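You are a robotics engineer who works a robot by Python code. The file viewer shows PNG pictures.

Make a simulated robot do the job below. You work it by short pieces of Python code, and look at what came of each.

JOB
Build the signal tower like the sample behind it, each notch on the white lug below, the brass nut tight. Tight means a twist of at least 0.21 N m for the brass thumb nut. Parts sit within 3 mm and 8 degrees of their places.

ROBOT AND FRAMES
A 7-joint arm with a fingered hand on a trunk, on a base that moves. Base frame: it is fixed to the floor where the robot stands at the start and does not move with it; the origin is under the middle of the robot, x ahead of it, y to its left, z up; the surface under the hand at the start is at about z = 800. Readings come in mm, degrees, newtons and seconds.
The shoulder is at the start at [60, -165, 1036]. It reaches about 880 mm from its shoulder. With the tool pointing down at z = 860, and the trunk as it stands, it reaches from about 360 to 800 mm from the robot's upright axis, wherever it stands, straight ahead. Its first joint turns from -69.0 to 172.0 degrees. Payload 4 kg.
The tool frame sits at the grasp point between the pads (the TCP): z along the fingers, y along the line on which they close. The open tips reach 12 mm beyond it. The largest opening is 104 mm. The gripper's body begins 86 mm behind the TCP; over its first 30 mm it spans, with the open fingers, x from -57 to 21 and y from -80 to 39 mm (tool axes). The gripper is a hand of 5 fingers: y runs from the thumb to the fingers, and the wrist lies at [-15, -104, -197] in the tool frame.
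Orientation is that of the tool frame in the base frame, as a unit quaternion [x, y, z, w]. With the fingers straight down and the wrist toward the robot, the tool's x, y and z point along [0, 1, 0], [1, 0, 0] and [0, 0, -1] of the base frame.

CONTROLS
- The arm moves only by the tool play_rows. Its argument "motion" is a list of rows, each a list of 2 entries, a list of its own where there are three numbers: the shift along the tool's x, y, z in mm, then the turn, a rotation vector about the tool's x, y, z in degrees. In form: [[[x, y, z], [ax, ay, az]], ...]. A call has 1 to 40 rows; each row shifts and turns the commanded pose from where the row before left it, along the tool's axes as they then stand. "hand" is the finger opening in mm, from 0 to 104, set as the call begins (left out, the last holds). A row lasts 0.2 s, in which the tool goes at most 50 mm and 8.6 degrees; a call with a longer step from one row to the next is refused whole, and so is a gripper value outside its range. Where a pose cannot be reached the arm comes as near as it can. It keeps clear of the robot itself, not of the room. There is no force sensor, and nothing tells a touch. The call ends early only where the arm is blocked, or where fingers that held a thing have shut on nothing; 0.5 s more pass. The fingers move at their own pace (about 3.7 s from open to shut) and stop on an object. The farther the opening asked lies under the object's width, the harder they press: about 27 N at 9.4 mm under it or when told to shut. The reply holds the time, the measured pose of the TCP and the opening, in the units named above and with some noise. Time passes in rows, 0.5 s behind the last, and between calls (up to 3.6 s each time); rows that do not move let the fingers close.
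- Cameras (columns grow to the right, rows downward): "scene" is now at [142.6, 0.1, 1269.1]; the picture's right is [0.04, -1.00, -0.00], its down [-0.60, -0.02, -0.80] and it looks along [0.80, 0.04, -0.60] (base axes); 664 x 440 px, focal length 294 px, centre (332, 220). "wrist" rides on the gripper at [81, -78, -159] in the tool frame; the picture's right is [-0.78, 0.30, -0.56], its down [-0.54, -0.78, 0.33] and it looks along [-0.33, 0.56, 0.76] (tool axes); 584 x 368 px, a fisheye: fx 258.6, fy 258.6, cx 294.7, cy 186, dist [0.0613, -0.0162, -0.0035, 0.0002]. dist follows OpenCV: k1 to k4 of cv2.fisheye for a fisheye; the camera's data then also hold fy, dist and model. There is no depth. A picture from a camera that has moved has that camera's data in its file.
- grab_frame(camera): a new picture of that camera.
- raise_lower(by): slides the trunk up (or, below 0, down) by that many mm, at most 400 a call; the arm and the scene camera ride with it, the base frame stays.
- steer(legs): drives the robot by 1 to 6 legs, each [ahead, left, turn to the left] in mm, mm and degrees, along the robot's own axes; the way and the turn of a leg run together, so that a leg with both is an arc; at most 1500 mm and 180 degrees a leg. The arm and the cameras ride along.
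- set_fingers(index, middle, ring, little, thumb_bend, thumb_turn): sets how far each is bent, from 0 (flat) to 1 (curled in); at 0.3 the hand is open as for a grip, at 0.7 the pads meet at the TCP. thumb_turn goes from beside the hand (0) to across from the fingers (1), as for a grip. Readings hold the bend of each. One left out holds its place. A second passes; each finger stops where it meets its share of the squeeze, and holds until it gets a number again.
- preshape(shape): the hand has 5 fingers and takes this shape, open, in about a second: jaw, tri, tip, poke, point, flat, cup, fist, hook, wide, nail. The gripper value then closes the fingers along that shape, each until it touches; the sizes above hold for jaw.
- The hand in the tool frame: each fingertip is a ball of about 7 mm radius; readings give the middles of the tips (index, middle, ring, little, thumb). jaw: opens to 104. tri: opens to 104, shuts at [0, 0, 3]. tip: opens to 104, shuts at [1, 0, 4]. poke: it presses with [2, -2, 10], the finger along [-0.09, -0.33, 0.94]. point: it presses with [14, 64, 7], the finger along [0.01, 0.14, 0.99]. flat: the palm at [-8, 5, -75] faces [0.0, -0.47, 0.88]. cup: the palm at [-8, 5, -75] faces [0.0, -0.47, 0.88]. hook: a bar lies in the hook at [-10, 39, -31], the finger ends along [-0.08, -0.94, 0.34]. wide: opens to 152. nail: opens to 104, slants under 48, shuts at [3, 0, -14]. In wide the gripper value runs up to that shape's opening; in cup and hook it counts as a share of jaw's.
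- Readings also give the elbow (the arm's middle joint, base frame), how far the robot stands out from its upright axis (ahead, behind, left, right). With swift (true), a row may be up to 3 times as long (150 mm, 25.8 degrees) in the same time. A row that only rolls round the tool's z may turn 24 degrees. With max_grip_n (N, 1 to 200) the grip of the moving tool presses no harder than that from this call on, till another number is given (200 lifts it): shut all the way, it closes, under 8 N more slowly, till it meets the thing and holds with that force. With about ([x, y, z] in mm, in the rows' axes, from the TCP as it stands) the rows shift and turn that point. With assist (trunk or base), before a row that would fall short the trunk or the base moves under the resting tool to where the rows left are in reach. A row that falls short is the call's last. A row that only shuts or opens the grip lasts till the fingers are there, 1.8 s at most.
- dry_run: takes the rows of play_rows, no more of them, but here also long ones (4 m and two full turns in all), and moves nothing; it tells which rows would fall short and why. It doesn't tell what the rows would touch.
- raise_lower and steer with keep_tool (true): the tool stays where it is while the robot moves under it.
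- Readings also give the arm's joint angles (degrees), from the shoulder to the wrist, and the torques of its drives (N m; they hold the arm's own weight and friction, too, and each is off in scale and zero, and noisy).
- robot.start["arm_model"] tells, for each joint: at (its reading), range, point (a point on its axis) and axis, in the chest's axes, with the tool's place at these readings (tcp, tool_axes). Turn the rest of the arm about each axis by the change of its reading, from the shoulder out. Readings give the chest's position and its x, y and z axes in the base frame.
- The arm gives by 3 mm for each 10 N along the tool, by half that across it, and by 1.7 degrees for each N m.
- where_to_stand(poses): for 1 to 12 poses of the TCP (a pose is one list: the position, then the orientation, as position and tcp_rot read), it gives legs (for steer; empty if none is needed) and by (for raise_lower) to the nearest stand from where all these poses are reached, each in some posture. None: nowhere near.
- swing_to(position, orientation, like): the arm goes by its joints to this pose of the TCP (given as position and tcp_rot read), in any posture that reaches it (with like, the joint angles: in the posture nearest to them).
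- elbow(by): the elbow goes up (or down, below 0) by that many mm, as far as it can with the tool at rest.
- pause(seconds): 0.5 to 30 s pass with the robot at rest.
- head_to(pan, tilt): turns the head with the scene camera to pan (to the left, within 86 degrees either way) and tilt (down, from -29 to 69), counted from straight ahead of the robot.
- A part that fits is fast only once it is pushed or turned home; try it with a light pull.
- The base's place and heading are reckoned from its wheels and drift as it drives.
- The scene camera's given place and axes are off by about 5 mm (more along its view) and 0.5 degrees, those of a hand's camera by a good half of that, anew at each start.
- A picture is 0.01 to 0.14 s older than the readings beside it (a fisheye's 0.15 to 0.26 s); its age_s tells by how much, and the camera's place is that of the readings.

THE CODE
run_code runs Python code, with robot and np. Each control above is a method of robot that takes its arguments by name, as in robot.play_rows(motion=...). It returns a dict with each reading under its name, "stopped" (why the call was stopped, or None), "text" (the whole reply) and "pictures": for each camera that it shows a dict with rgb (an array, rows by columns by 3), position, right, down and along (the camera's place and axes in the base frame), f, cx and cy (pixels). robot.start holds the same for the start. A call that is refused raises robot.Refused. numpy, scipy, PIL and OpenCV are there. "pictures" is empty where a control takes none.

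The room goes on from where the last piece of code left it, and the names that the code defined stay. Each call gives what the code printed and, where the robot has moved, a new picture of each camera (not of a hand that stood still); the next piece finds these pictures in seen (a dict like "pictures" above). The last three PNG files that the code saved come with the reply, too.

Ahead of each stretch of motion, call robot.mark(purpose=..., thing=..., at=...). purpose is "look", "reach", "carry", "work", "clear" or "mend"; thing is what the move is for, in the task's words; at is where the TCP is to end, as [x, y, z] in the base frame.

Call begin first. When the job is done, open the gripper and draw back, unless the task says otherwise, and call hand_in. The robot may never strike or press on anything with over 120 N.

Request:
begin()

```text
The code runs in /workdir/runs/start0.
time: 0.0
position: [486.9, -187.8, 1071.6]
tcp_rot: [0.707, 0.707, 0.0, -0.002]
width: 103.6
shape: jaw
bend: [0.3, 0.3, 0.3, 0.3, 0.3, 0.97]
fingertips: [[6.0, 58.2, 3.2], [-10.4, 59.3, 4.3], [-28.3, 58.6, -0.6], [-43.3, 56.9, -19.0], [-0.4, -59.6, 1.7]]
joint angles: [90.3, 49.7, -43.8, 112.9, -106.1, 113.2, -129.7]
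joint torques: [15.17, 0.4, 4.68, -2.21, -0.76, -0.59, 0.14]
elbow: [290.5, -416.2, 1052.3]
trunk travel left (down, up): [-531.0, 379.0]
robot x, y, heading: [1.0, 0.7, -0.0]
stands out: [563.0, 240.0, 240.0, 499.0]
chest position: [2.9, -2.8, 1035.9]
chest axes: [[1.0, 0.0, -0.0023], [0.0, 1.0, 0.0029], [0.0023, -0.0029, 1.0]]
head pan, tilt: [2.4, 37.0]
at 0 s; pictures: scene, wrist
```

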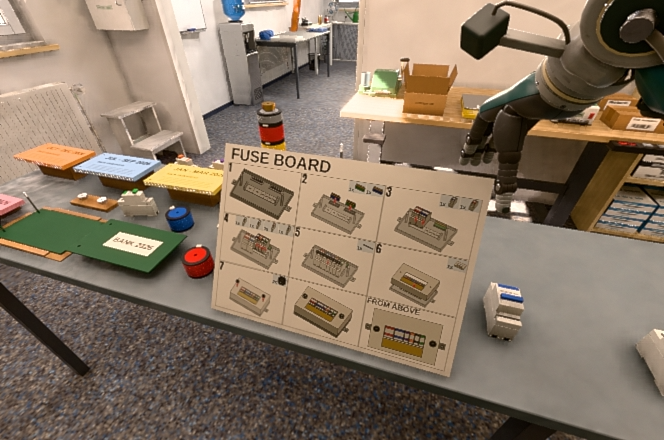

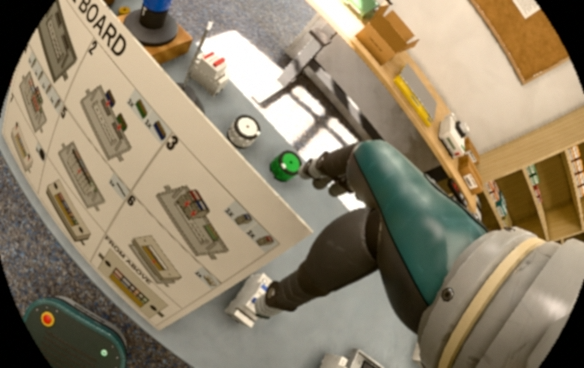

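```python
from PIL import Image
import cv2, json
print({k:v for k,v in robot.start.items() if k not in('pictures','text')})
def save(p,name,s=2,crop=None):
    im=Image.fromarray(p['rgb'])
    if crop: im=im.crop(crop)
    im=im.resize((int(im.width*s),int(im.height*s)),Image.BICUBIC); im.save(name)
P0=robot.start['pictures']
for k,p in P0.items(): print(k,{a:b for a,b in p.items() if a!='rgb'})
save(P0['scene'],'a.png',2.5); save(P0['wrist'],'b.png',3)
```

```text
{'stopped': None, 'time': 0.0, 'position': [486.9, -187.8, 1071.6], 'tcp_rot': [0.707, 0.707, 0.0, -0.002], 'width': 103.6, 'shape': 'jaw', 'bend': [0.3, 0.3, 0.3, 0.3, 0.3, 0.97], 'fingertips': [[6.0, 58.2, 3.2], [-10.4, 59.3, 4.3], [-28.3, 58.6, -0.6], [-43.3, 56.9, -19.0], [-0.4, -59.6, 1.7]], 'joint angles': [90.3, 49.7, -43.8, 112.9, -106.1, 113.2, -129.7], 'joint torques': [15.17, 0.4, 4.68, -2.21, -0.76, -0.59, 0.14], 'elbow': [290.5, -416.2, 1052.3], 'trunk travel left (down, up)': [-531.0, 379.0], 'robot x, y, heading': [1.0, 0.7, -0.0], 'stands out': [563.0, 240.0, 240.0, 499.0], 'chest position': [2.9, -2.8, 1035.9], 'chest axes': [[1.0, 0.0, -0.0023], [0.0, 1.0, 0.0029], [0.0023, -0.0029, 1.0]], 'head pan, tilt': [2.4, 37.0], 'arm_model': {'at': [90.32, 49.7, -43.77, 112.9, -106.12, 113.19, -129.67], 'range': [[-66.0, 170.0], [-23.0, 147.0], [-147.0, 147.0], [2.0, 144.0], [-164.0, 164.0], [-115.0, 115.0], [-172.0, 172.0]], 'point': [[57.6, -92.0, 0.3], [57.6, -162.0, 0.5], [123.6, -239.8, 1.3], [287.9, -412.3, 17.5], [327.4, -350.1, 91.4], [377.2, -195.4, 236.1], [410.5, -195.6, 192.3]], 'axis': [[0.0, -1.0, 0.0029], [0.0079, -0.0029, -1.0], [0.6468, -0.7626, 0.0073], [-0.5562, -0.4651, 0.6887], [0.229, 0.7108, 0.665], [-0.6131, 0.636, -0.4687], [0.6048, -0.0038, -0.7964]], 'slides': [False, False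, False, False, False, False, False], 'tcp': [482.4, -181.4, 39.2], 'tool_axes': [[-0.0001, 1.0, -0.0048], [1.0, 0.0001, 0.0038], [0.0038, -0.0048, -1.0]]}}
scene {'position': array([1.4260e+02, 1.0000e-01, 1.2691e+03]), 'right': array([ 0.0418, -0.9991, -0.003 ]), 'down': array([-0.6027, -0.0229, -0.7976]), 'along': array([ 0.7968,  0.0351, -0.6032]), 'f': 294.2, 'cx': 332.0, 'cy': 220.0, 'age_s': 0.025}
wrist {'position': array([ 410.4, -106.7, 1230.2]), 'right': array([ 0.2962, -0.7759,  0.557 ]), 'down': array([-0.7768, -0.535 , -0.3322]), 'along': array([ 0.5558, -0.3343, -0.7611]), 'f': 258.6, 'cx': 294.7, 'cy': 186.0, 'fy': 258.6, 'dist': array([ 0.0613, -0.0162, -0.0035,  0.0002]), 'model': 'fisheye', 'age_s': 0.254}
at 0 s; pictures: a.png, b.png
```

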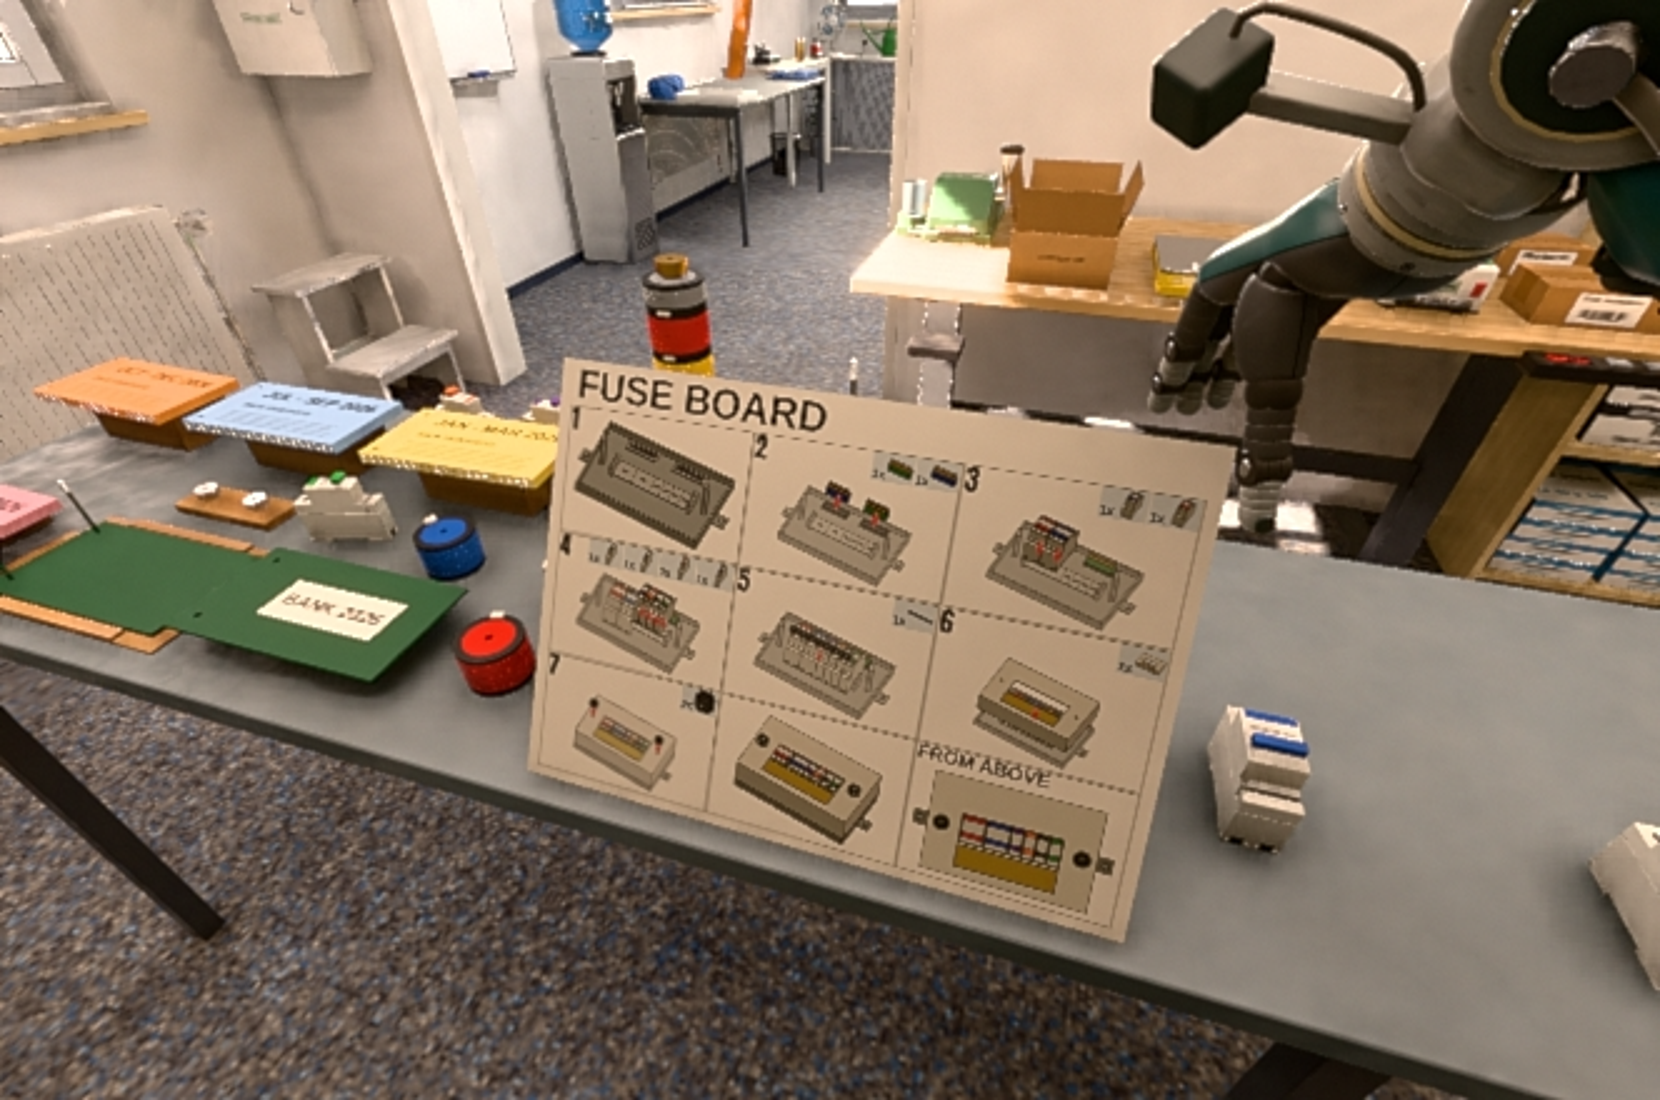

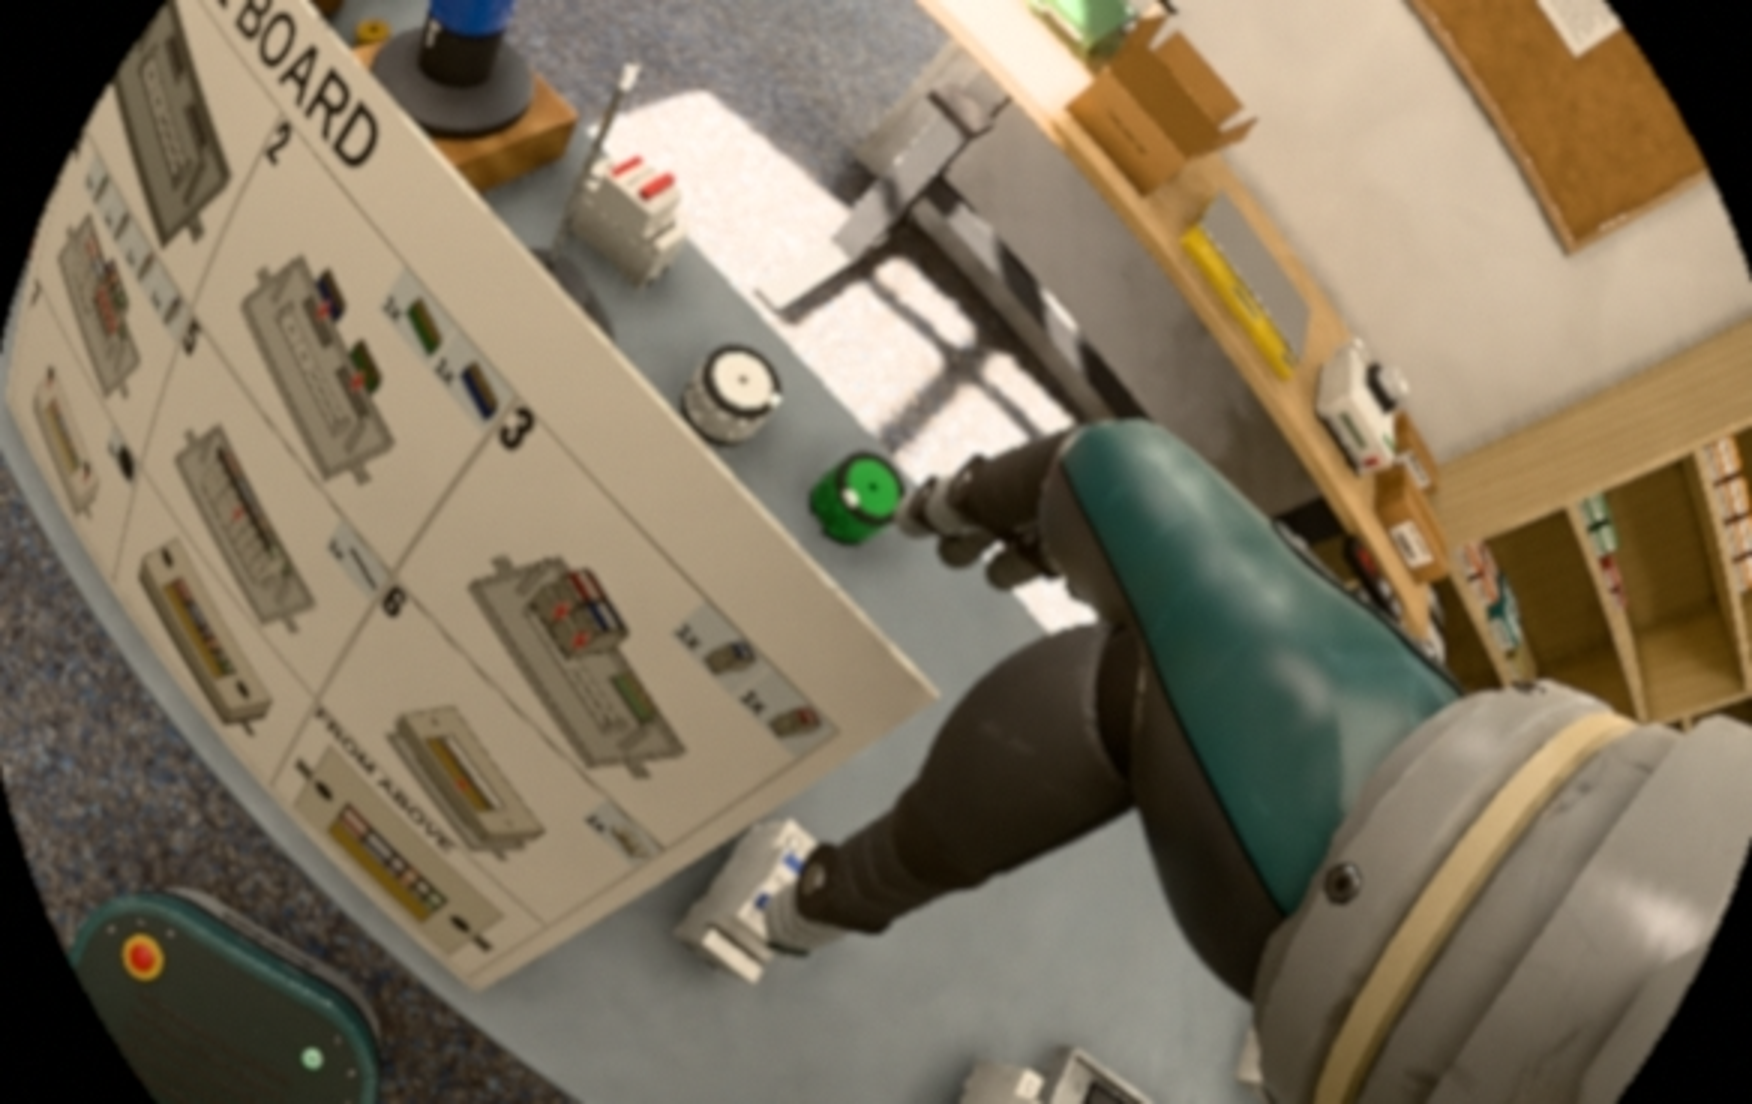

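```python
from scipy.spatial.transform import Rotation as Rot
np.set_printoptions(precision=1,suppress=True,linewidth=150)
def ray(p,u,v):
    if p.get('model')=='fisheye':
        K=np.array([[p['f'],0,p['cx']],[0,p['fy'],p['cy']],[0,0,1.]])
        xd=(u-p['cx'])/p['f']; yd=(v-p['cy'])/p['fy']; td=np.hypot(xd,yd); k=p['dist']; t=td
        for i in range(30):
            f=t*(1+k[0]*t**2+k[1]*t**4+k[2]*t**6+k[3]*t**8)-td
            df=1+3*k[0]*t**2+5*k[1]*t**4+7*k[2]*t**6+9*k[3]*t**8
            t-=f/df
        s=np.sin(t)/max(td,1e-9); d=np.array([xd*s,yd*s,np.cos(t)])
    else:
        d=np.array([(u-p['cx'])/p['f'],(v-p['cy'])/p['f'],1.])
    w=d[0]*np.array(p['right'])+d[1]*np.array(p['down'])+d[2]*np.array(p['along'])
    return np.array(p['position'],float),w/np.linalg.norm(w)
def onz(p,u,v,z):
    o,d=ray(p,u,v); return o+d*(z-o[2])/d[2]
def proj(p,X):
    X=np.asarray(X,float); q=X-np.array(p['position'])
    x=q@np.array(p['right']); y=q@np.array(p['down']); z=q@np.array(p['along'])
    if p.get('model')=='fisheye':
        r=np.hypot(x,y); t=np.arctan2(r,z); k=p['dist']
        td=t*(1+k[0]*t**2+k[1]*t**4+k[2]*t**6+k[3]*t**8)
        return np.stack([p['cx']+p['f']*td*x/np.maximum(r,1e-9),p['cy']+p['fy']*td*y/np.maximum(r,1e-9)],-1)
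    return np.stack([p['cx']+p['f']*x/z,p['cy']+p['f']*y/z],-1)
def tri(obs):
    A=np.zeros((3,3));b=np.zeros(3);L=[]
    for p,u,v in obs:
        o,d=ray(p,u,v);M=np.eye(3)-np.outer(d,d);A+=M;b+=M@o;L.append((o,M))
    X=np.linalg.solve(A,b)
    return X,np.array([np.linalg.norm(M@(X-o)) for o,M in L])
S=P0['scene'];W=P0['wrist']
print('card TR',tri([(S,1237/2.5,450/2.5),(W,940/3,695/3)]))
print('card BR',tri([(S,1124/2.5,941/2.5),(W,478/3,990/3)]))
print('rod top',tri([(S,854/2.5,360/2.5),(W,632/3,68/3)]))
print('card BL',onz(S,528/2.5,771/2.5,800))
for n,(u,v) in dict(edge1=(0,640),edge2=(1500,1095),far1=(1660,605),far2=(1230,545),far3=(0,470),red=(497,670),blue=(450,560),breaker=(1250,840)).items(): print(n,onz(S,u/2.5,v/2.5,800))
for n,(u,v) in dict(white=(720,410),green=(845,510),base=(555,290),breaker=(620,260),far=(780,335),far2=(1040,625),nut=(372,32),block=(520,175)).items(): print(n,onz(W,u/3,v/3,800))
```

```text
card TR (array([ 498.8, -203.9, 1073.2]), array([0.7, 0.7]))
card BR (array([ 363.2, -169.9,  808.3]), array([1.4, 1.4]))
rod top (array([ 702.6,   -0.2, 1028.9]), array([8.3, 8.3]))
card BL [476.2 244.5 800. ]
edge1 [597.2 780.2 800. ]
edge2 [ 294.8 -349.5  800. ]
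far1 [ 705.1 -770.3  800. ]
far2 [ 787.2 -397.5  800. ]
far3 [ 887.9 1065.3  800. ]
red [578.1 310.1 800. ]
blue [730.  422.1 800. ]
breaker [ 440.1 -277.7  800. ]
white [ 749.2 -139.4  800. ]
green [ 740.1 -253.3  800. ]
base [752.9   2.4 800. ]
breaker [809.9 -17.  800. ]
far [ 843.4 -146.9  800. ]
far2 [ 758.8 -449.4  800. ]
nut [864.1 280.2 800. ]
block [822.9  85.2 800. ]
at 0 s; pictures: none, as the robot has not moved
```

```python
robot.mark(purpose="look",thing="signal tower parts behind the card",at=[487,-188,1420])
r=robot.raise_lower(by=350); print(r['text'])
r=robot.grab_frame(camera='scene'); S1=r['pictures']['scene']
r=robot.grab_frame(camera='wrist'); W1=r['pictures']['wrist']
save(S1,'a.png',2.5); save(W1,'b.png',3)
```

```text
time: 4.5
position: [488.5, -187.8, 1420.8]
tcp_rot: [0.707, 0.707, 0.0, -0.002]
width: 103.6
shape: jaw
bend: [0.3, 0.3, 0.3, 0.3, 0.3, 0.97]
fingertips: [[6.0, 58.2, 3.2], [-10.4, 59.3, 4.3], [-28.3, 58.6, -0.6], [-43.3, 56.9, -19.0], [-0.4, -59.6, 1.7]]
joint angles: [90.3, 49.7, -43.8, 113.0, -106.1, 113.1, -129.6]
joint torques: [15.99, -0.15, 4.86, -2.33, -0.62, -0.45, 0.14]
elbow: [292.4, -417.6, 1399.0]
trunk travel left (down, up): [-881.0, 29.0]
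robot x, y, heading: [1.0, 0.7, -0.0]
stands out: [564.0, 240.0, 240.0, 500.0]
chest position: [3.2, -4.1, 1385.8]
chest axes: [[1.0, 0.0, -0.0023], [0.0, 1.0, 0.0029], [0.0023, -0.0029, 1.0]]
head pan, tilt: [2.4, 37.0]
at 5 s; pictures: scene, wrist, a.png, b.png
```

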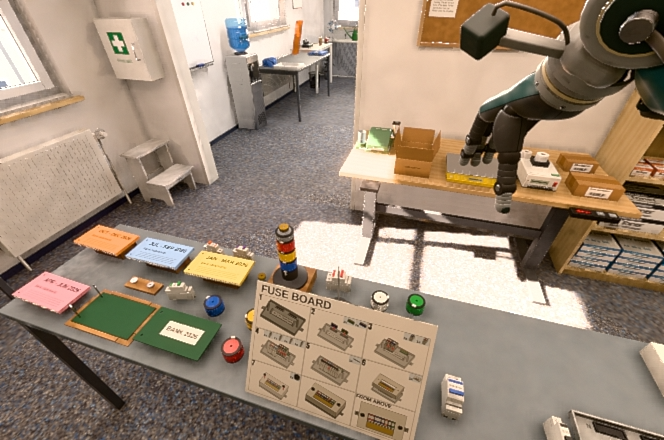

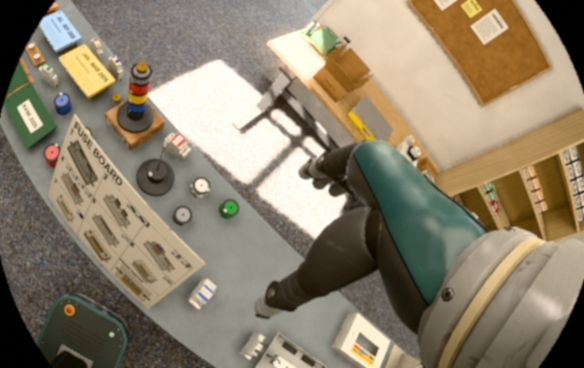

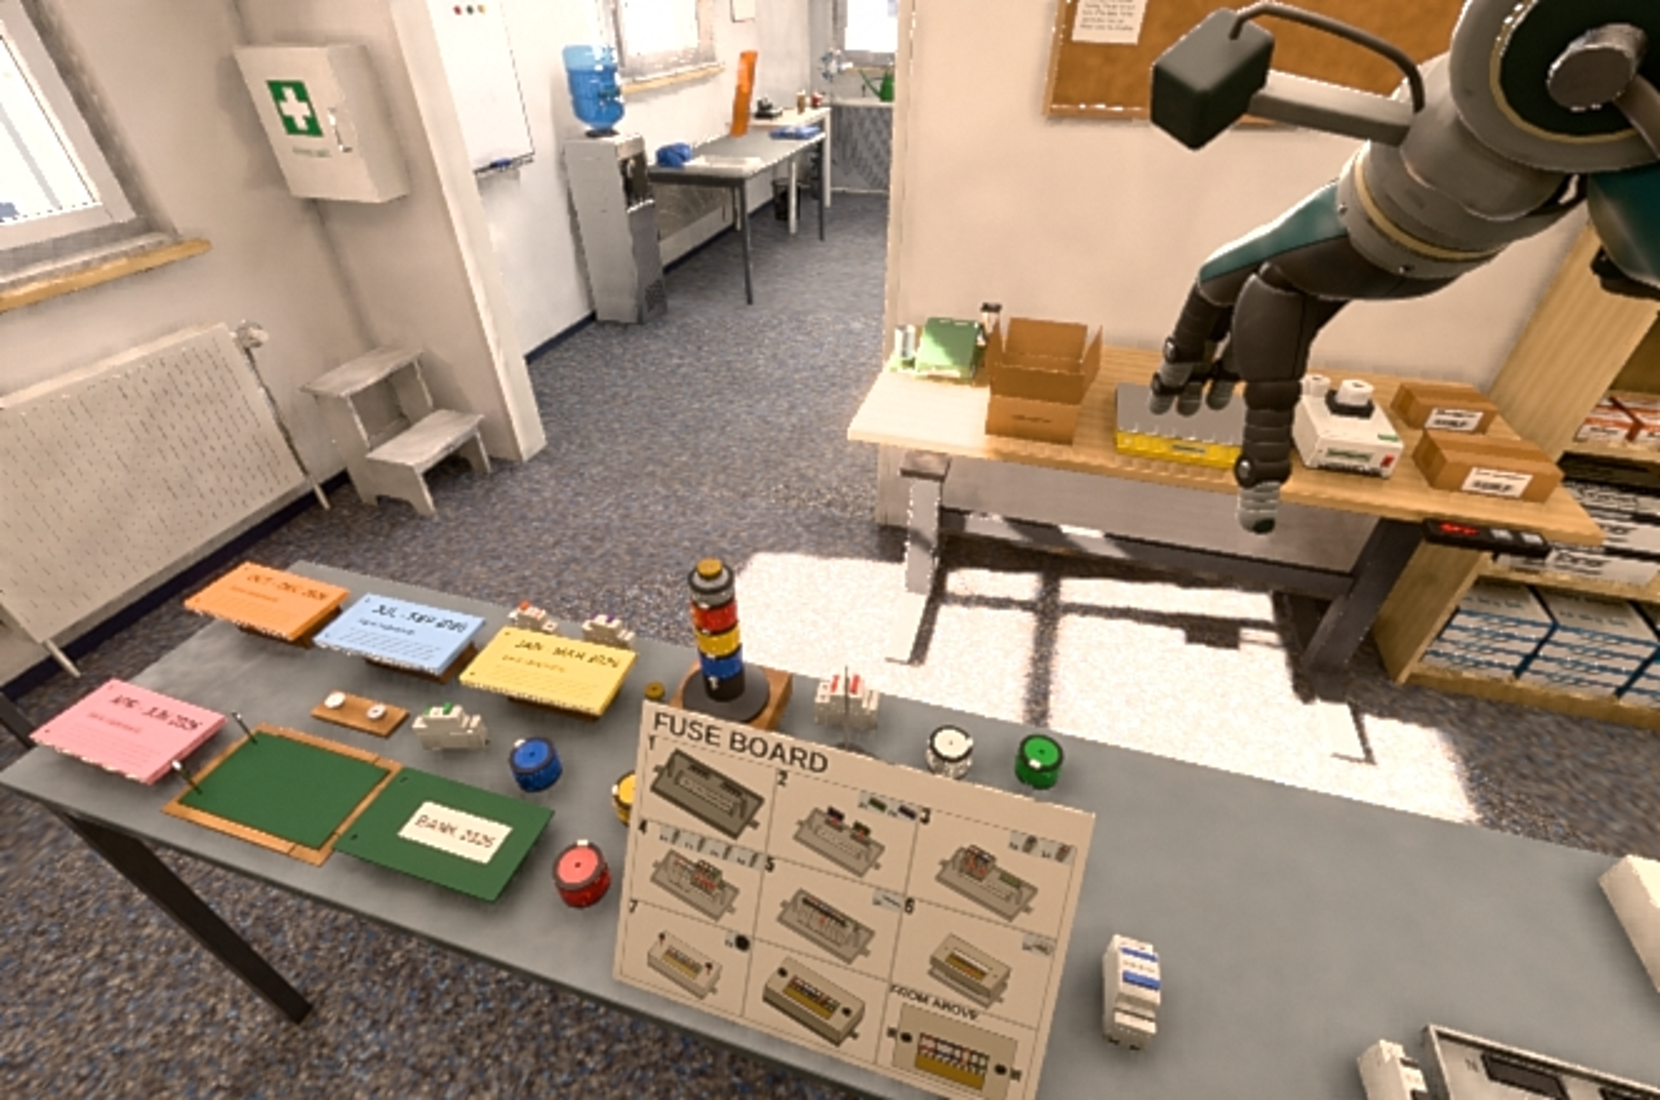

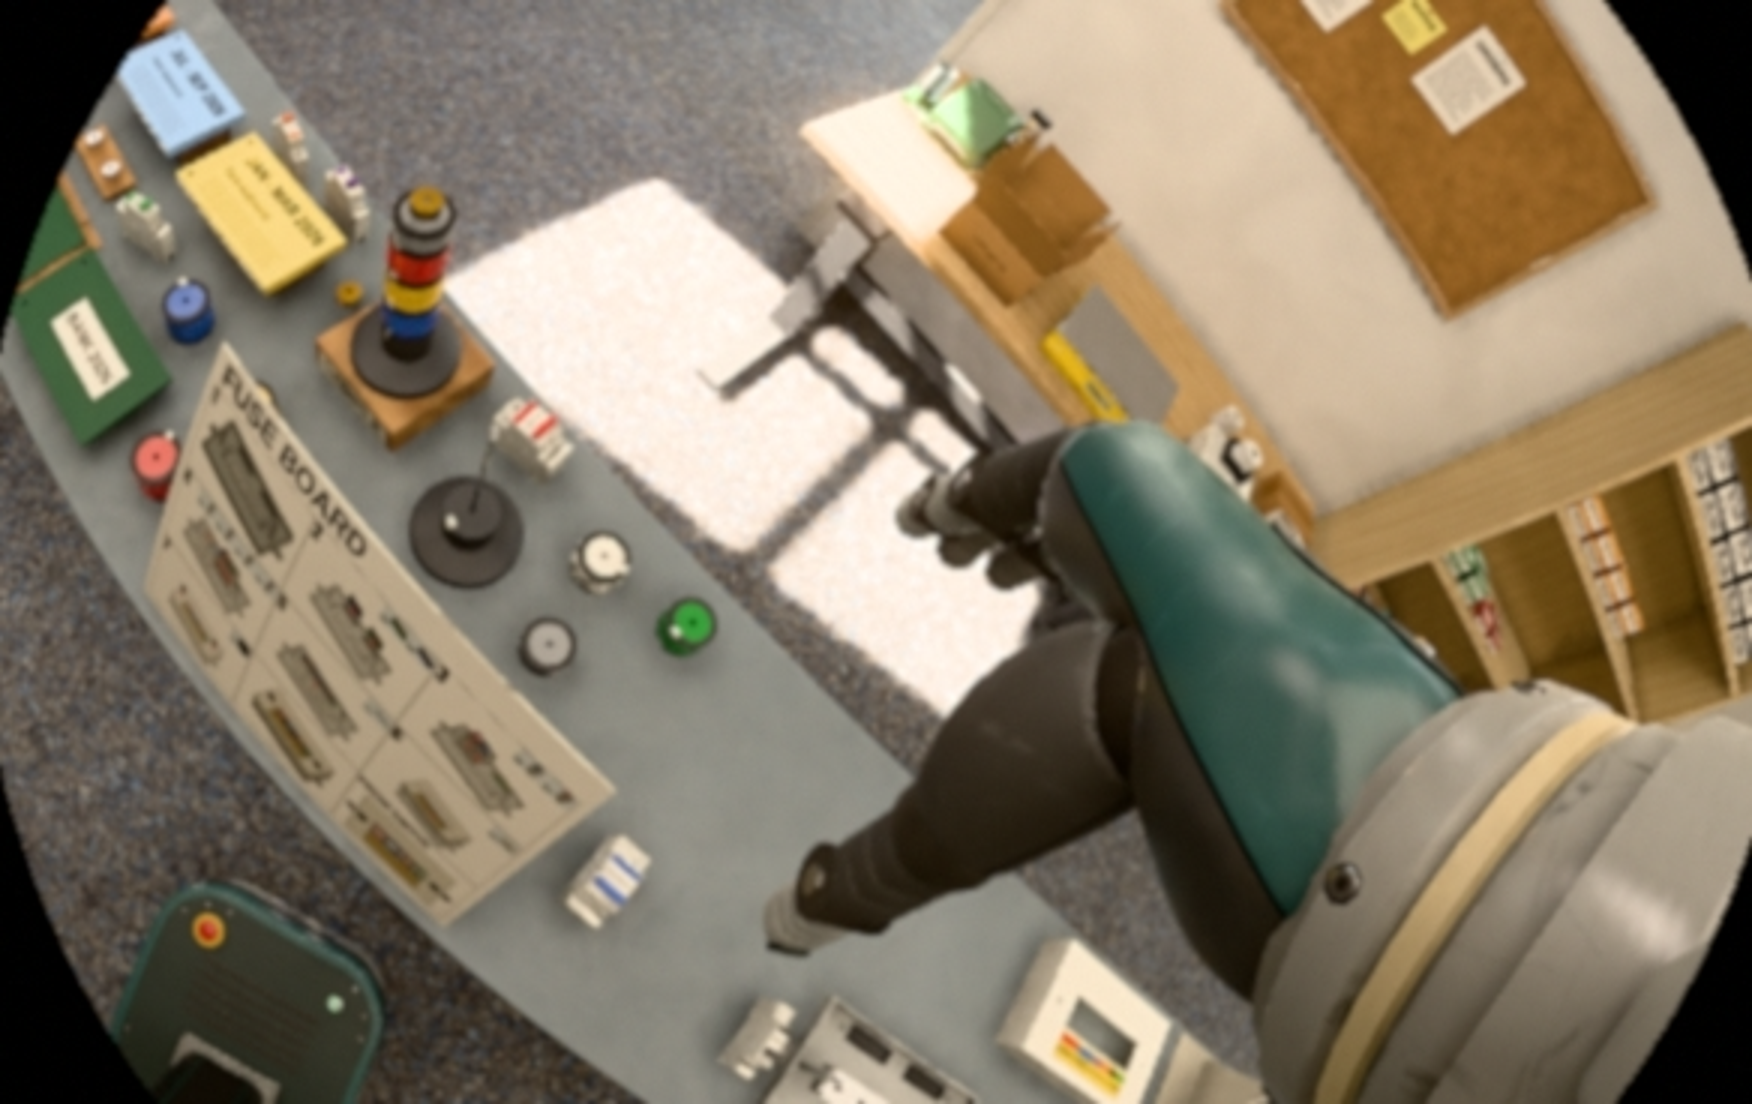

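```python
def grab(cam,n=6):
    ps=[robot.grab_frame(camera=cam)['pictures'][cam] for i in range(n)]
    p=dict(ps[-1]); p['rgb']=np.clip(np.mean([q['rgb'].astype(float) for q in ps],0)+.5,0,255).astype(np.uint8)
    for k in('position','right','down','along'): p[k]=np.mean([q[k] for q in ps],0)
    return p
import time
t=time.time(); S1=grab('scene',3); W1=grab('wrist',3); print(time.time()-t)
save(S1,'a.png',6,(180,205,440,375)); save(W1,'b.png',7,(30,50,250,235))
```

```text
1.7547554969787598
at 5 s; pictures: a.png, b.png
```

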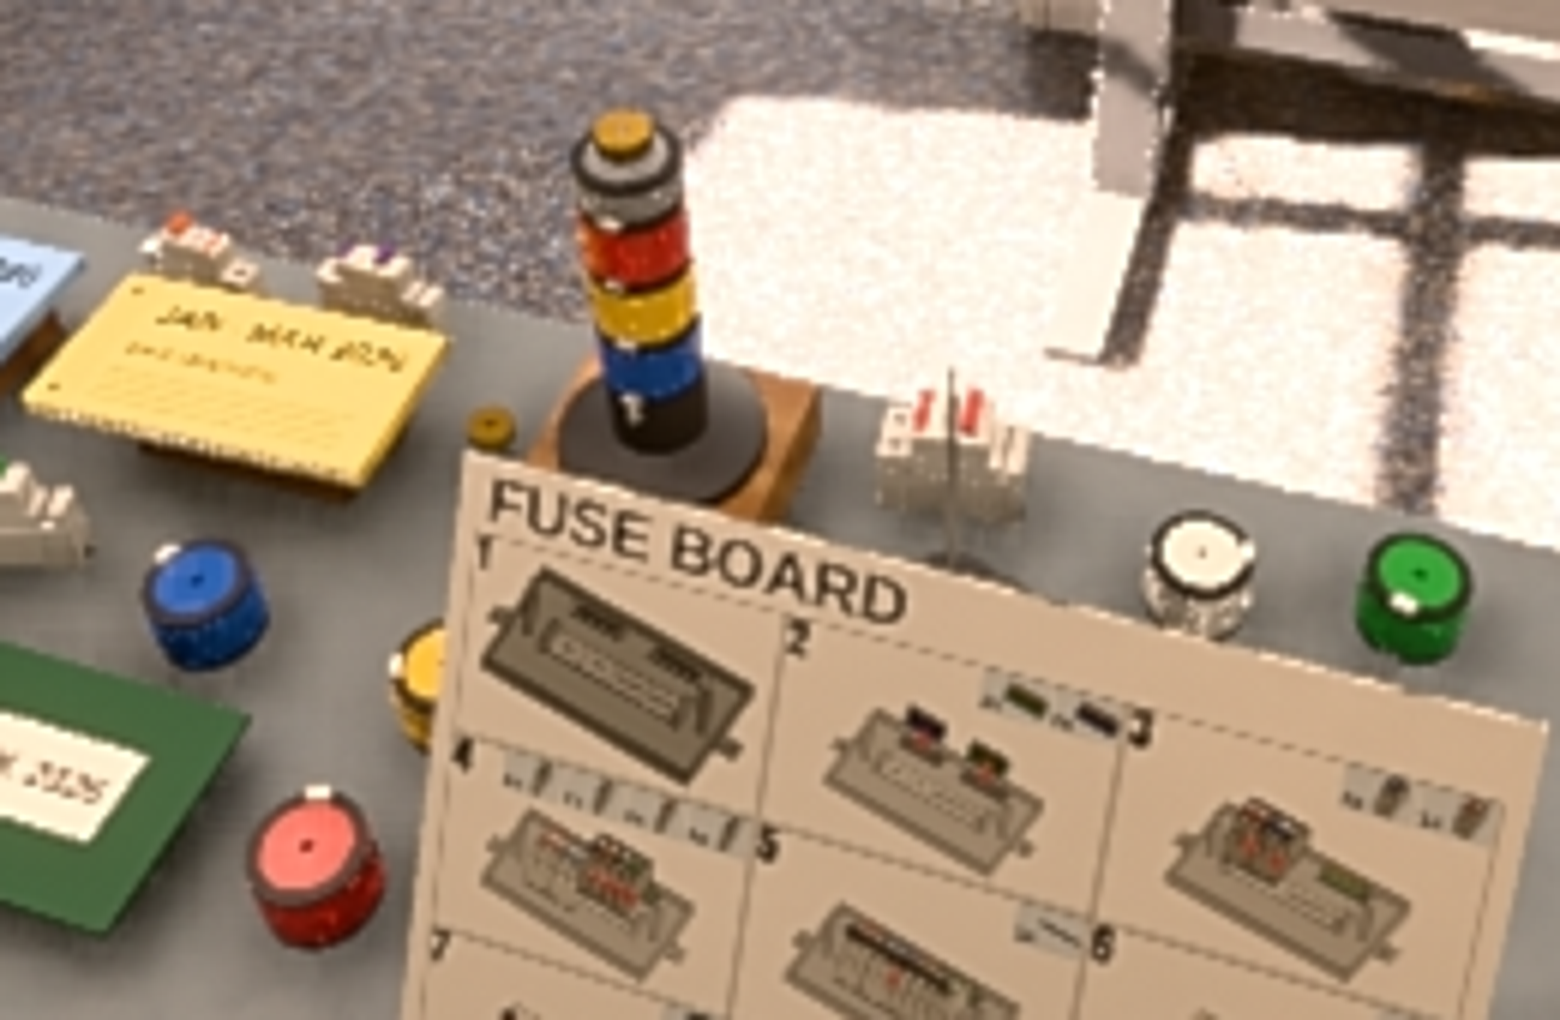

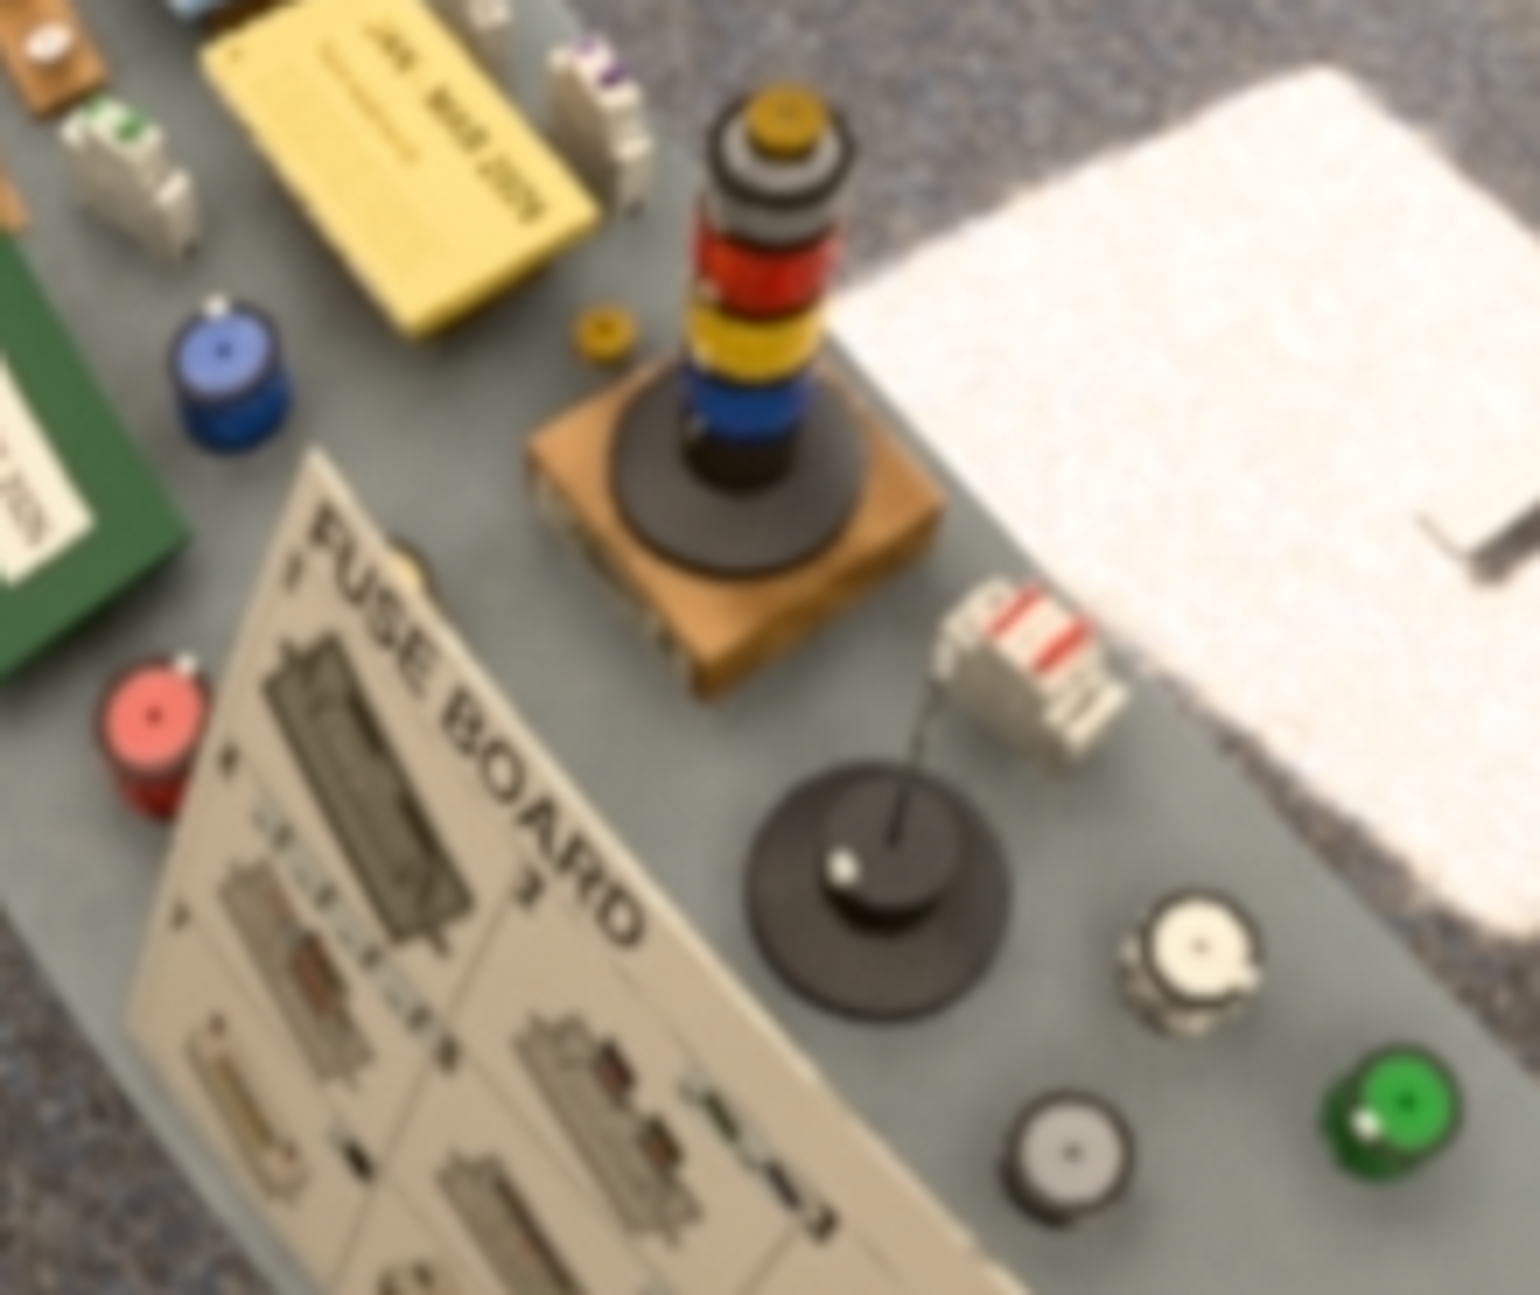

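```python
s=lambda u,v:(S1,180+u/6,205+v/6)
w=lambda u,v:(W1,30+u/7,50+v/7)
s0=lambda u,v:(S,u/2.5,v/2.5)
s1=lambda u,v:(S1,u/2.5,v/2.5)
w0=lambda u,v:(W,u/3,v/3)
w1=lambda u,v:(W1,u/3,v/3)
for n,o in dict(blue=[s(198,578),w(224,350),s0(444,531)],red=[s(307,846),w(154,715),s0(490,637)],white=[s(1201,552),w(1201,946),w0(742,379)],green=[s(1418,573),w(1407,1102),w0(872,487)],
  nut=[s(491,424),w(605,328),w0(372,30)],sample=[s(623,128),w(787,113),s0(672,260)],rod=[s(951,370),s0(854,360),w0(632,68)],cardTL=[s(466,452),w(316,448),s0(565,358)],cardTR=[s(1548,722),w1(615,792)],
  bench=[s0(850,283),s1(848,430),w1(802,130)],ypad=[s(449,338),w(598,210)],ypad2=[s(358,480),w(412,328)],blockc=[s(820,392),w(942,500)]).items(): print(n,*tri(o))
for n,(o,z) in dict(yellow=(s(440,663),845),cap=(w(1072,1153),835),base=(w(893,840),850),baselug=(w(842,866),853),blk1=(w(528,448),840),blk2=(w(708,660),840)).items(): print(n,onz(*o,z))
print('floor')
for n,uv in dict(benchfoot=(915,665),benchfoot2=(1370,765),shelf=(1395,690),shelf2=(1660,735),stool=(432,518),stool2=(490,475),wall=(530,462),wall2=(880,525),rad=(20,700),rad2=(335,490),tleg=(305,1020)).items(): print(n,onz(*s1(*uv),0))
for n,uv in dict(tc1=(298,562),tc2=(0,775),far=(1600,850)).items(): print(n,onz(*s1(*uv),800))
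```

```text
blue [720.4 403.7 842.2] [3.8 9.5 5.9]
red [574.9 298.8 841. ] [3.2 7.4 4.3]
white [ 754.5 -134.7  840.1] [8.5 3.5 5. ]
green [ 738.  -246.3  849.2] [8.5 3.5 5.7]
nut [870.9 286.7 796.5] [7.1 6.1 1. ]
sample [ 817.1  167.  1077.9] [5.1 8.7 3.7]
rod [ 715.2    3.5 1022.7] [ 3.6  7.5 10. ]
cardTL [ 619.2  199.1 1066.9] [3.6 8.5 5. ]
cardTR [ 502.5 -204.5 1082. ] [2.7 2.7]
bench [1675.5   15.3  796. ] [ 9.3 15.2 21.9]
ypad [882.3 305.2 860.3] [6.2 6.2]
ypad2 [784.2 333.9 846. ] [6.4 6.4]
blockc [874.   83.4 834.1] [4.6 4.6]
yellow [673.7 264.  845. ]
cap [ 642.3 -134.7  835. ]
base [710.9  -2.1 850. ]
baselug [687.6   8.5 853. ]
blk1 [768.8 243.  840. ]
blk2 [735.8 112.  840. ]
floor
benchfoot [1716.4 -187.4    0. ]
benchfoot2 [ 1401.2 -1362.1     0. ]
shelf [ 1670.5 -1575.8     0. ]
shelf2 [ 1532.4 -2203.2     0. ]
stool [2429.9 1646.5    0. ]
stool2 [2753.6 1552.5    0. ]
wall [2866.7 1422.8    0. ]
wall2 [2447.9  -90.7    0. ]
rad [1476.7 2399.9    0. ]
rad2 [2613.7 2141.6    0. ]
tleg [ 700.2 1068.5    0. ]
tc1 [1152.9 1009.3  800. ]
tc2 [ 692.2 1120.6  800. ]
far [ 666.3 -897.6  800. ]
at 5 s; pictures: none, as the robot has not moved
```

```python
AM=robot.start['arm_model']
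Q0=np.array(AM['at']);RNG=np.array(AM['range']);PT=np.array(AM['point']);AX=np.array(AM['axis']);AX/=np.linalg.norm(AX,axis=1)[:,None]
TCP0=np.array(AM['tcp']);RT0=Rot.from_matrix(np.array(AM['tool_axes']).T).as_matrix()
def rodr(a,t):
    K=np.array([[0,-a[2],a[1]],[a[2],0,-a[0]],[-a[1],a[0],0]]);return np.eye(3)+np.sin(t)*K+(1-np.cos(t))*K@K
def fk(q):
    R=np.eye(3);t=np.zeros(3);pts=[];axs=[]
    for i in range(7):
        pts.append(R@PT[i]+t);axs.append(R@AX[i])
        Ri=rodr(AX[i],np.radians(q[i]-Q0[i]));t=R@(PT[i]-Ri@PT[i])+t;R=R@Ri
    return R@TCP0+t,R@RT0,np.array(pts),np.array(axs)
print((PT[5]-TCP0)@RT0,(PT[6]-TCP0)@RT0,np.round(AX[6]@RT0,3).tolist())
print([np.linalg.norm(PT[i+1]-PT[i]) for i in range(6)])
d=robot.dry_run(motion=[[[200,100,200],[0,0,30]]]); print(d)
for uv in [(180,1035),(280,1078),(200,885),(370,990),(270,905)]:
    print(uv,onz(*w1(*uv),300),onz(*w1(*uv),250))
print('estop',tri([w0(143,958),w1(207,930)]),tri([w0(312,1058),w1(335,1003)]))
N=np.array([.966,-.258,0]);T=np.array([.258,.966,0])
for n,c,l,z in [('blue',s(198,578),s(168,552),843),('red',s(307,846),s(318,793),843),('yel',s(440,663),s(395,663),843),('blue',w(224,350),w(216,306),843),('red',w(154,715),w(186,664),843),('base',w(893,840),w(842,866),850)]:
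    a=onz(*c,z);b=onz(*l,z+4);print(n,a,b-a,np.degrees(np.arctan2(*(b-a)[1::-1])))
print(robot.where_to_stand(poses=[[720,404,825,.707,.707,0,0],[711,0,1080,.707,.707,0,0],[860,280,810,.707,.707,0,0]]))
```

```text
[ -14.9 -104.5 -197.2] [ -14.9  -71.3 -153.3] [-0.0, 0.602, 0.799]
[np.float64(70.00028571370262), np.float64(102.02685920873974), np.float64(238.77432860339067), np.float64(104.35660017459365), np.float64(217.60105698272702), np.float64(55.02154123613768)]
{'stopped': None, 'text': 'every row is in reach\nfingertips at the last pose, as now bent (base frame): [[639.0, -10.0, 1219.0], [632.0, -25.0, 1218.0], [623.0, -40.0, 1222.0], [614.0, -52.0, 1241.0], [535.0, 43.0, 1220.0]]', 'every row is in reach': '', 'fingertips at the last pose, as now bent (base frame)': [[639.0, -10.0, 1219.0], [632.0, -25.0, 1218.0], [623.0, -40.0, 1222.0], [614.0, -52.0, 1241.0], [535.0, 43.0, 1220.0]], 'pictures': {}}
(180, 1035) [-18.7  75.  300. ] [-35.5  82.1 250. ]
(280, 1078) [  1.9 -82.9 300. ] [-14.1 -82.  250. ]
(200, 885) [199.8 137.2 300. ] [191.6 146.7 250. ]
(370, 990) [ 192.1 -152.7  300. ] [ 183.5 -154.5  250. ]
(270, 905) [231.4  31.4 300. ] [224.4  36.8 250. ]
estop (array([126.3, 113.3, 202.9]), array([1.9, 1.9])) (array([ 139.7, -114.9,  253.9]), array([0.7, 0.7]))
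blue [722.1 407.5 843. ] [13.2 20.3  4. ] 57.017478378609724
red [574.7 301.4 843. ] [24.3  1.6  4. ] 3.803901737266903
yel [675.1 264.7 843. ] [-3.6 21.5  4. ] 99.64024254862828
blue [718.5 391.7 843. ] [12.5 18.7  4. ] 56.28328368567658
red [573.8 289.3 843. ] [23.8  1.9  4. ] 4.50318880375192
base [710.9  -2.1 850. ] [-23.6  10.4   4. ] 156.18067932406478
{'stopped': None, 'text': 'legs: [[300.0, 225.0, 0.0]]\nby: -100.0', 'legs': [[300.0, 225.0, 0.0]], 'by': -100.0, 'pictures': {}}
at 5 s; pictures: scene, wrist
```

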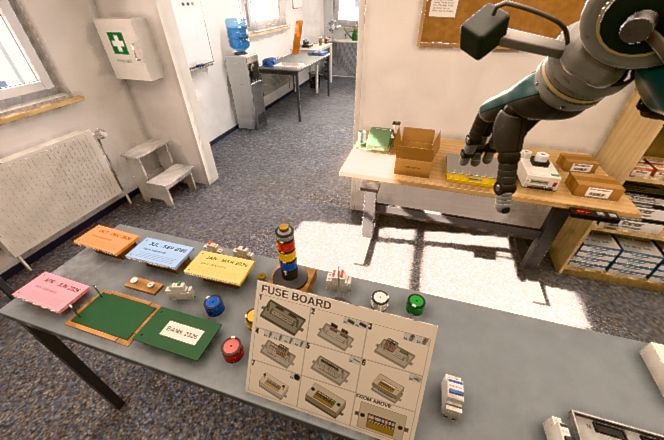

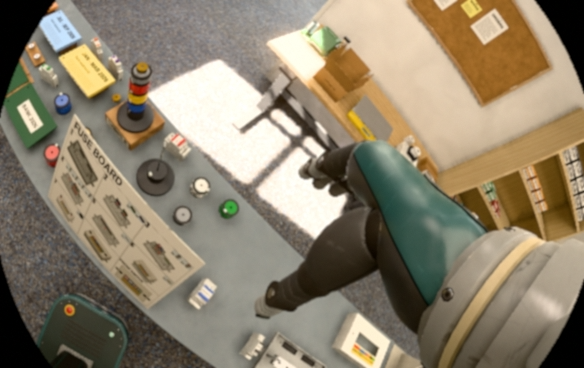

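```python
def pose(r): return np.array(r['position'],float),Rot.from_quat(r['tcp_rot']).as_matrix()
r=robot.grab_frame(camera='scene'); p,R=pose(r)
def HAND(wd):
    h=wd/2+7
    L=[([-15,-104.5,-197],50),([-15,-71,-153],40),([-15,-50,-125],36),([81,-78,-159],22),([87,-88,-172],27),([55,-80,-165],14),([30,-75,-158],14),
       ([0,-h,2],9),([0,-h-3,-20],11),([0,-h/2-30,-45],14),([0,-50,-70],17),([0,-45,-95],20)]
    for x in (6,-11,-28,-44):
        L+=[([x,h,3 if x>-40 else -15],9),([x,h+6,-20],10),([x*1.05+2,h/2+30,-42],11),([x*1.05+2,45,-65],15),([x*.95,20,-85],17),([x*.95,-10,-100],18)]
    return np.array([a for a,b in L],float),np.array([b for a,b in L],float)
def draw_spheres(pic,C,rad,name,s=2.5):
    im=cv2.resize(pic['rgb'],None,fx=s,fy=s,interpolation=cv2.INTER_CUBIC).copy()
    for c,rr in zip(C,rad):
        d=c-pic['position'];D=np.linalg.norm(d);d/=D
        if D<rr*1.2: continue
        a=np.cross(d,[0,0,1.]);a/=np.linalg.norm(a);b=np.cross(d,a);th=np.linspace(0,6.283,40)
        X=c-d*rr*rr/D+rr*np.sqrt(1-(rr/D)**2)*(np.outer(np.cos(th),a)+np.outer(np.sin(th),b))
        cv2.polylines(im,[(proj(pic,X)*s).astype(np.int32)],True,(0,255,0),1)
    Image.fromarray(im).save(name)
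C,rad=HAND(104);draw_spheres(S1,p+C@R.T,rad,'a.png')
```

```text
Traceback (most recent call last):
  File "code7", line 2, in <module>
    r=robot.grab_frame(camera='scene'); p,R=pose(r)
                                            ~~~~^^^
  File "code7", line 1, in pose
    def pose(r): return np.array(r['position'],float),Rot.from_quat(r['tcp_rot']).as_matrix()
                                 ~^^^^^^^^^^^^
KeyError: 'position'
at 5 s; pictures: none, as the robot has not moved
```

```python
print({k:v for k,v in r.items() if k!='pictures'})
p,R=pose({'position':[488.5,-187.8,1420.8],'tcp_rot':[0.707,0.707,0,-0.002]})
def HAND(wd):
    h=wd/2+7
    L=[([-15,-104.5,-197],50),([-15,-71,-153],40),([-15,-50,-125],36),([81,-78,-159],22),([87,-88,-172],27),([55,-80,-165],14),([30,-75,-158],14),
       ([0,-h,2],9),([0,-h-3,-20],11),([0,-h/2-30,-45],14),([0,-50,-70],17),([0,-45,-95],20)]
    for x in (6,-11,-28,-44):
        L+=[([x,h,3 if x>-40 else -15],9),([x,h+6,-20],10),([x*1.05+2,h/2+30,-42],11),([x*1.05+2,45,-65],15),([x*.95,20,-85],17),([x*.95,-10,-100],18)]
    return np.array([a for a,b in L],float),np.array([b for a,b in L],float)
def draw_spheres(pic,C,rad,name,s=2.5):
    im=cv2.resize(pic['rgb'],None,fx=s,fy=s,interpolation=cv2.INTER_CUBIC).copy()
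    for c,rr in zip(C,rad):
        d=c-pic['position'];D=np.linalg.norm(d);d/=D
        if D<rr*1.2: continue
        a=np.cross(d,[0,0,1.]);a/=np.linalg.norm(a);b=np.cross(d,a);th=np.linspace(0,6.283,40)
        X=c-d*rr*rr/D+rr*np.sqrt(1-(rr/D)**2)*(np.outer(np.cos(th),a)+np.outer(np.sin(th),b))
        cv2.polylines(im,[(proj(pic,X)*s).astype(np.int32)],True,(0,255,0),1)
    Image.fromarray(im).save(name)
C,rad=HAND(104);draw_spheres(S1,p+C@R.T,rad,'a.png')
```

```text
{'stopped': None, 'text': 'taken', 'taken': ''}
at 5 s; pictures: a.png
```

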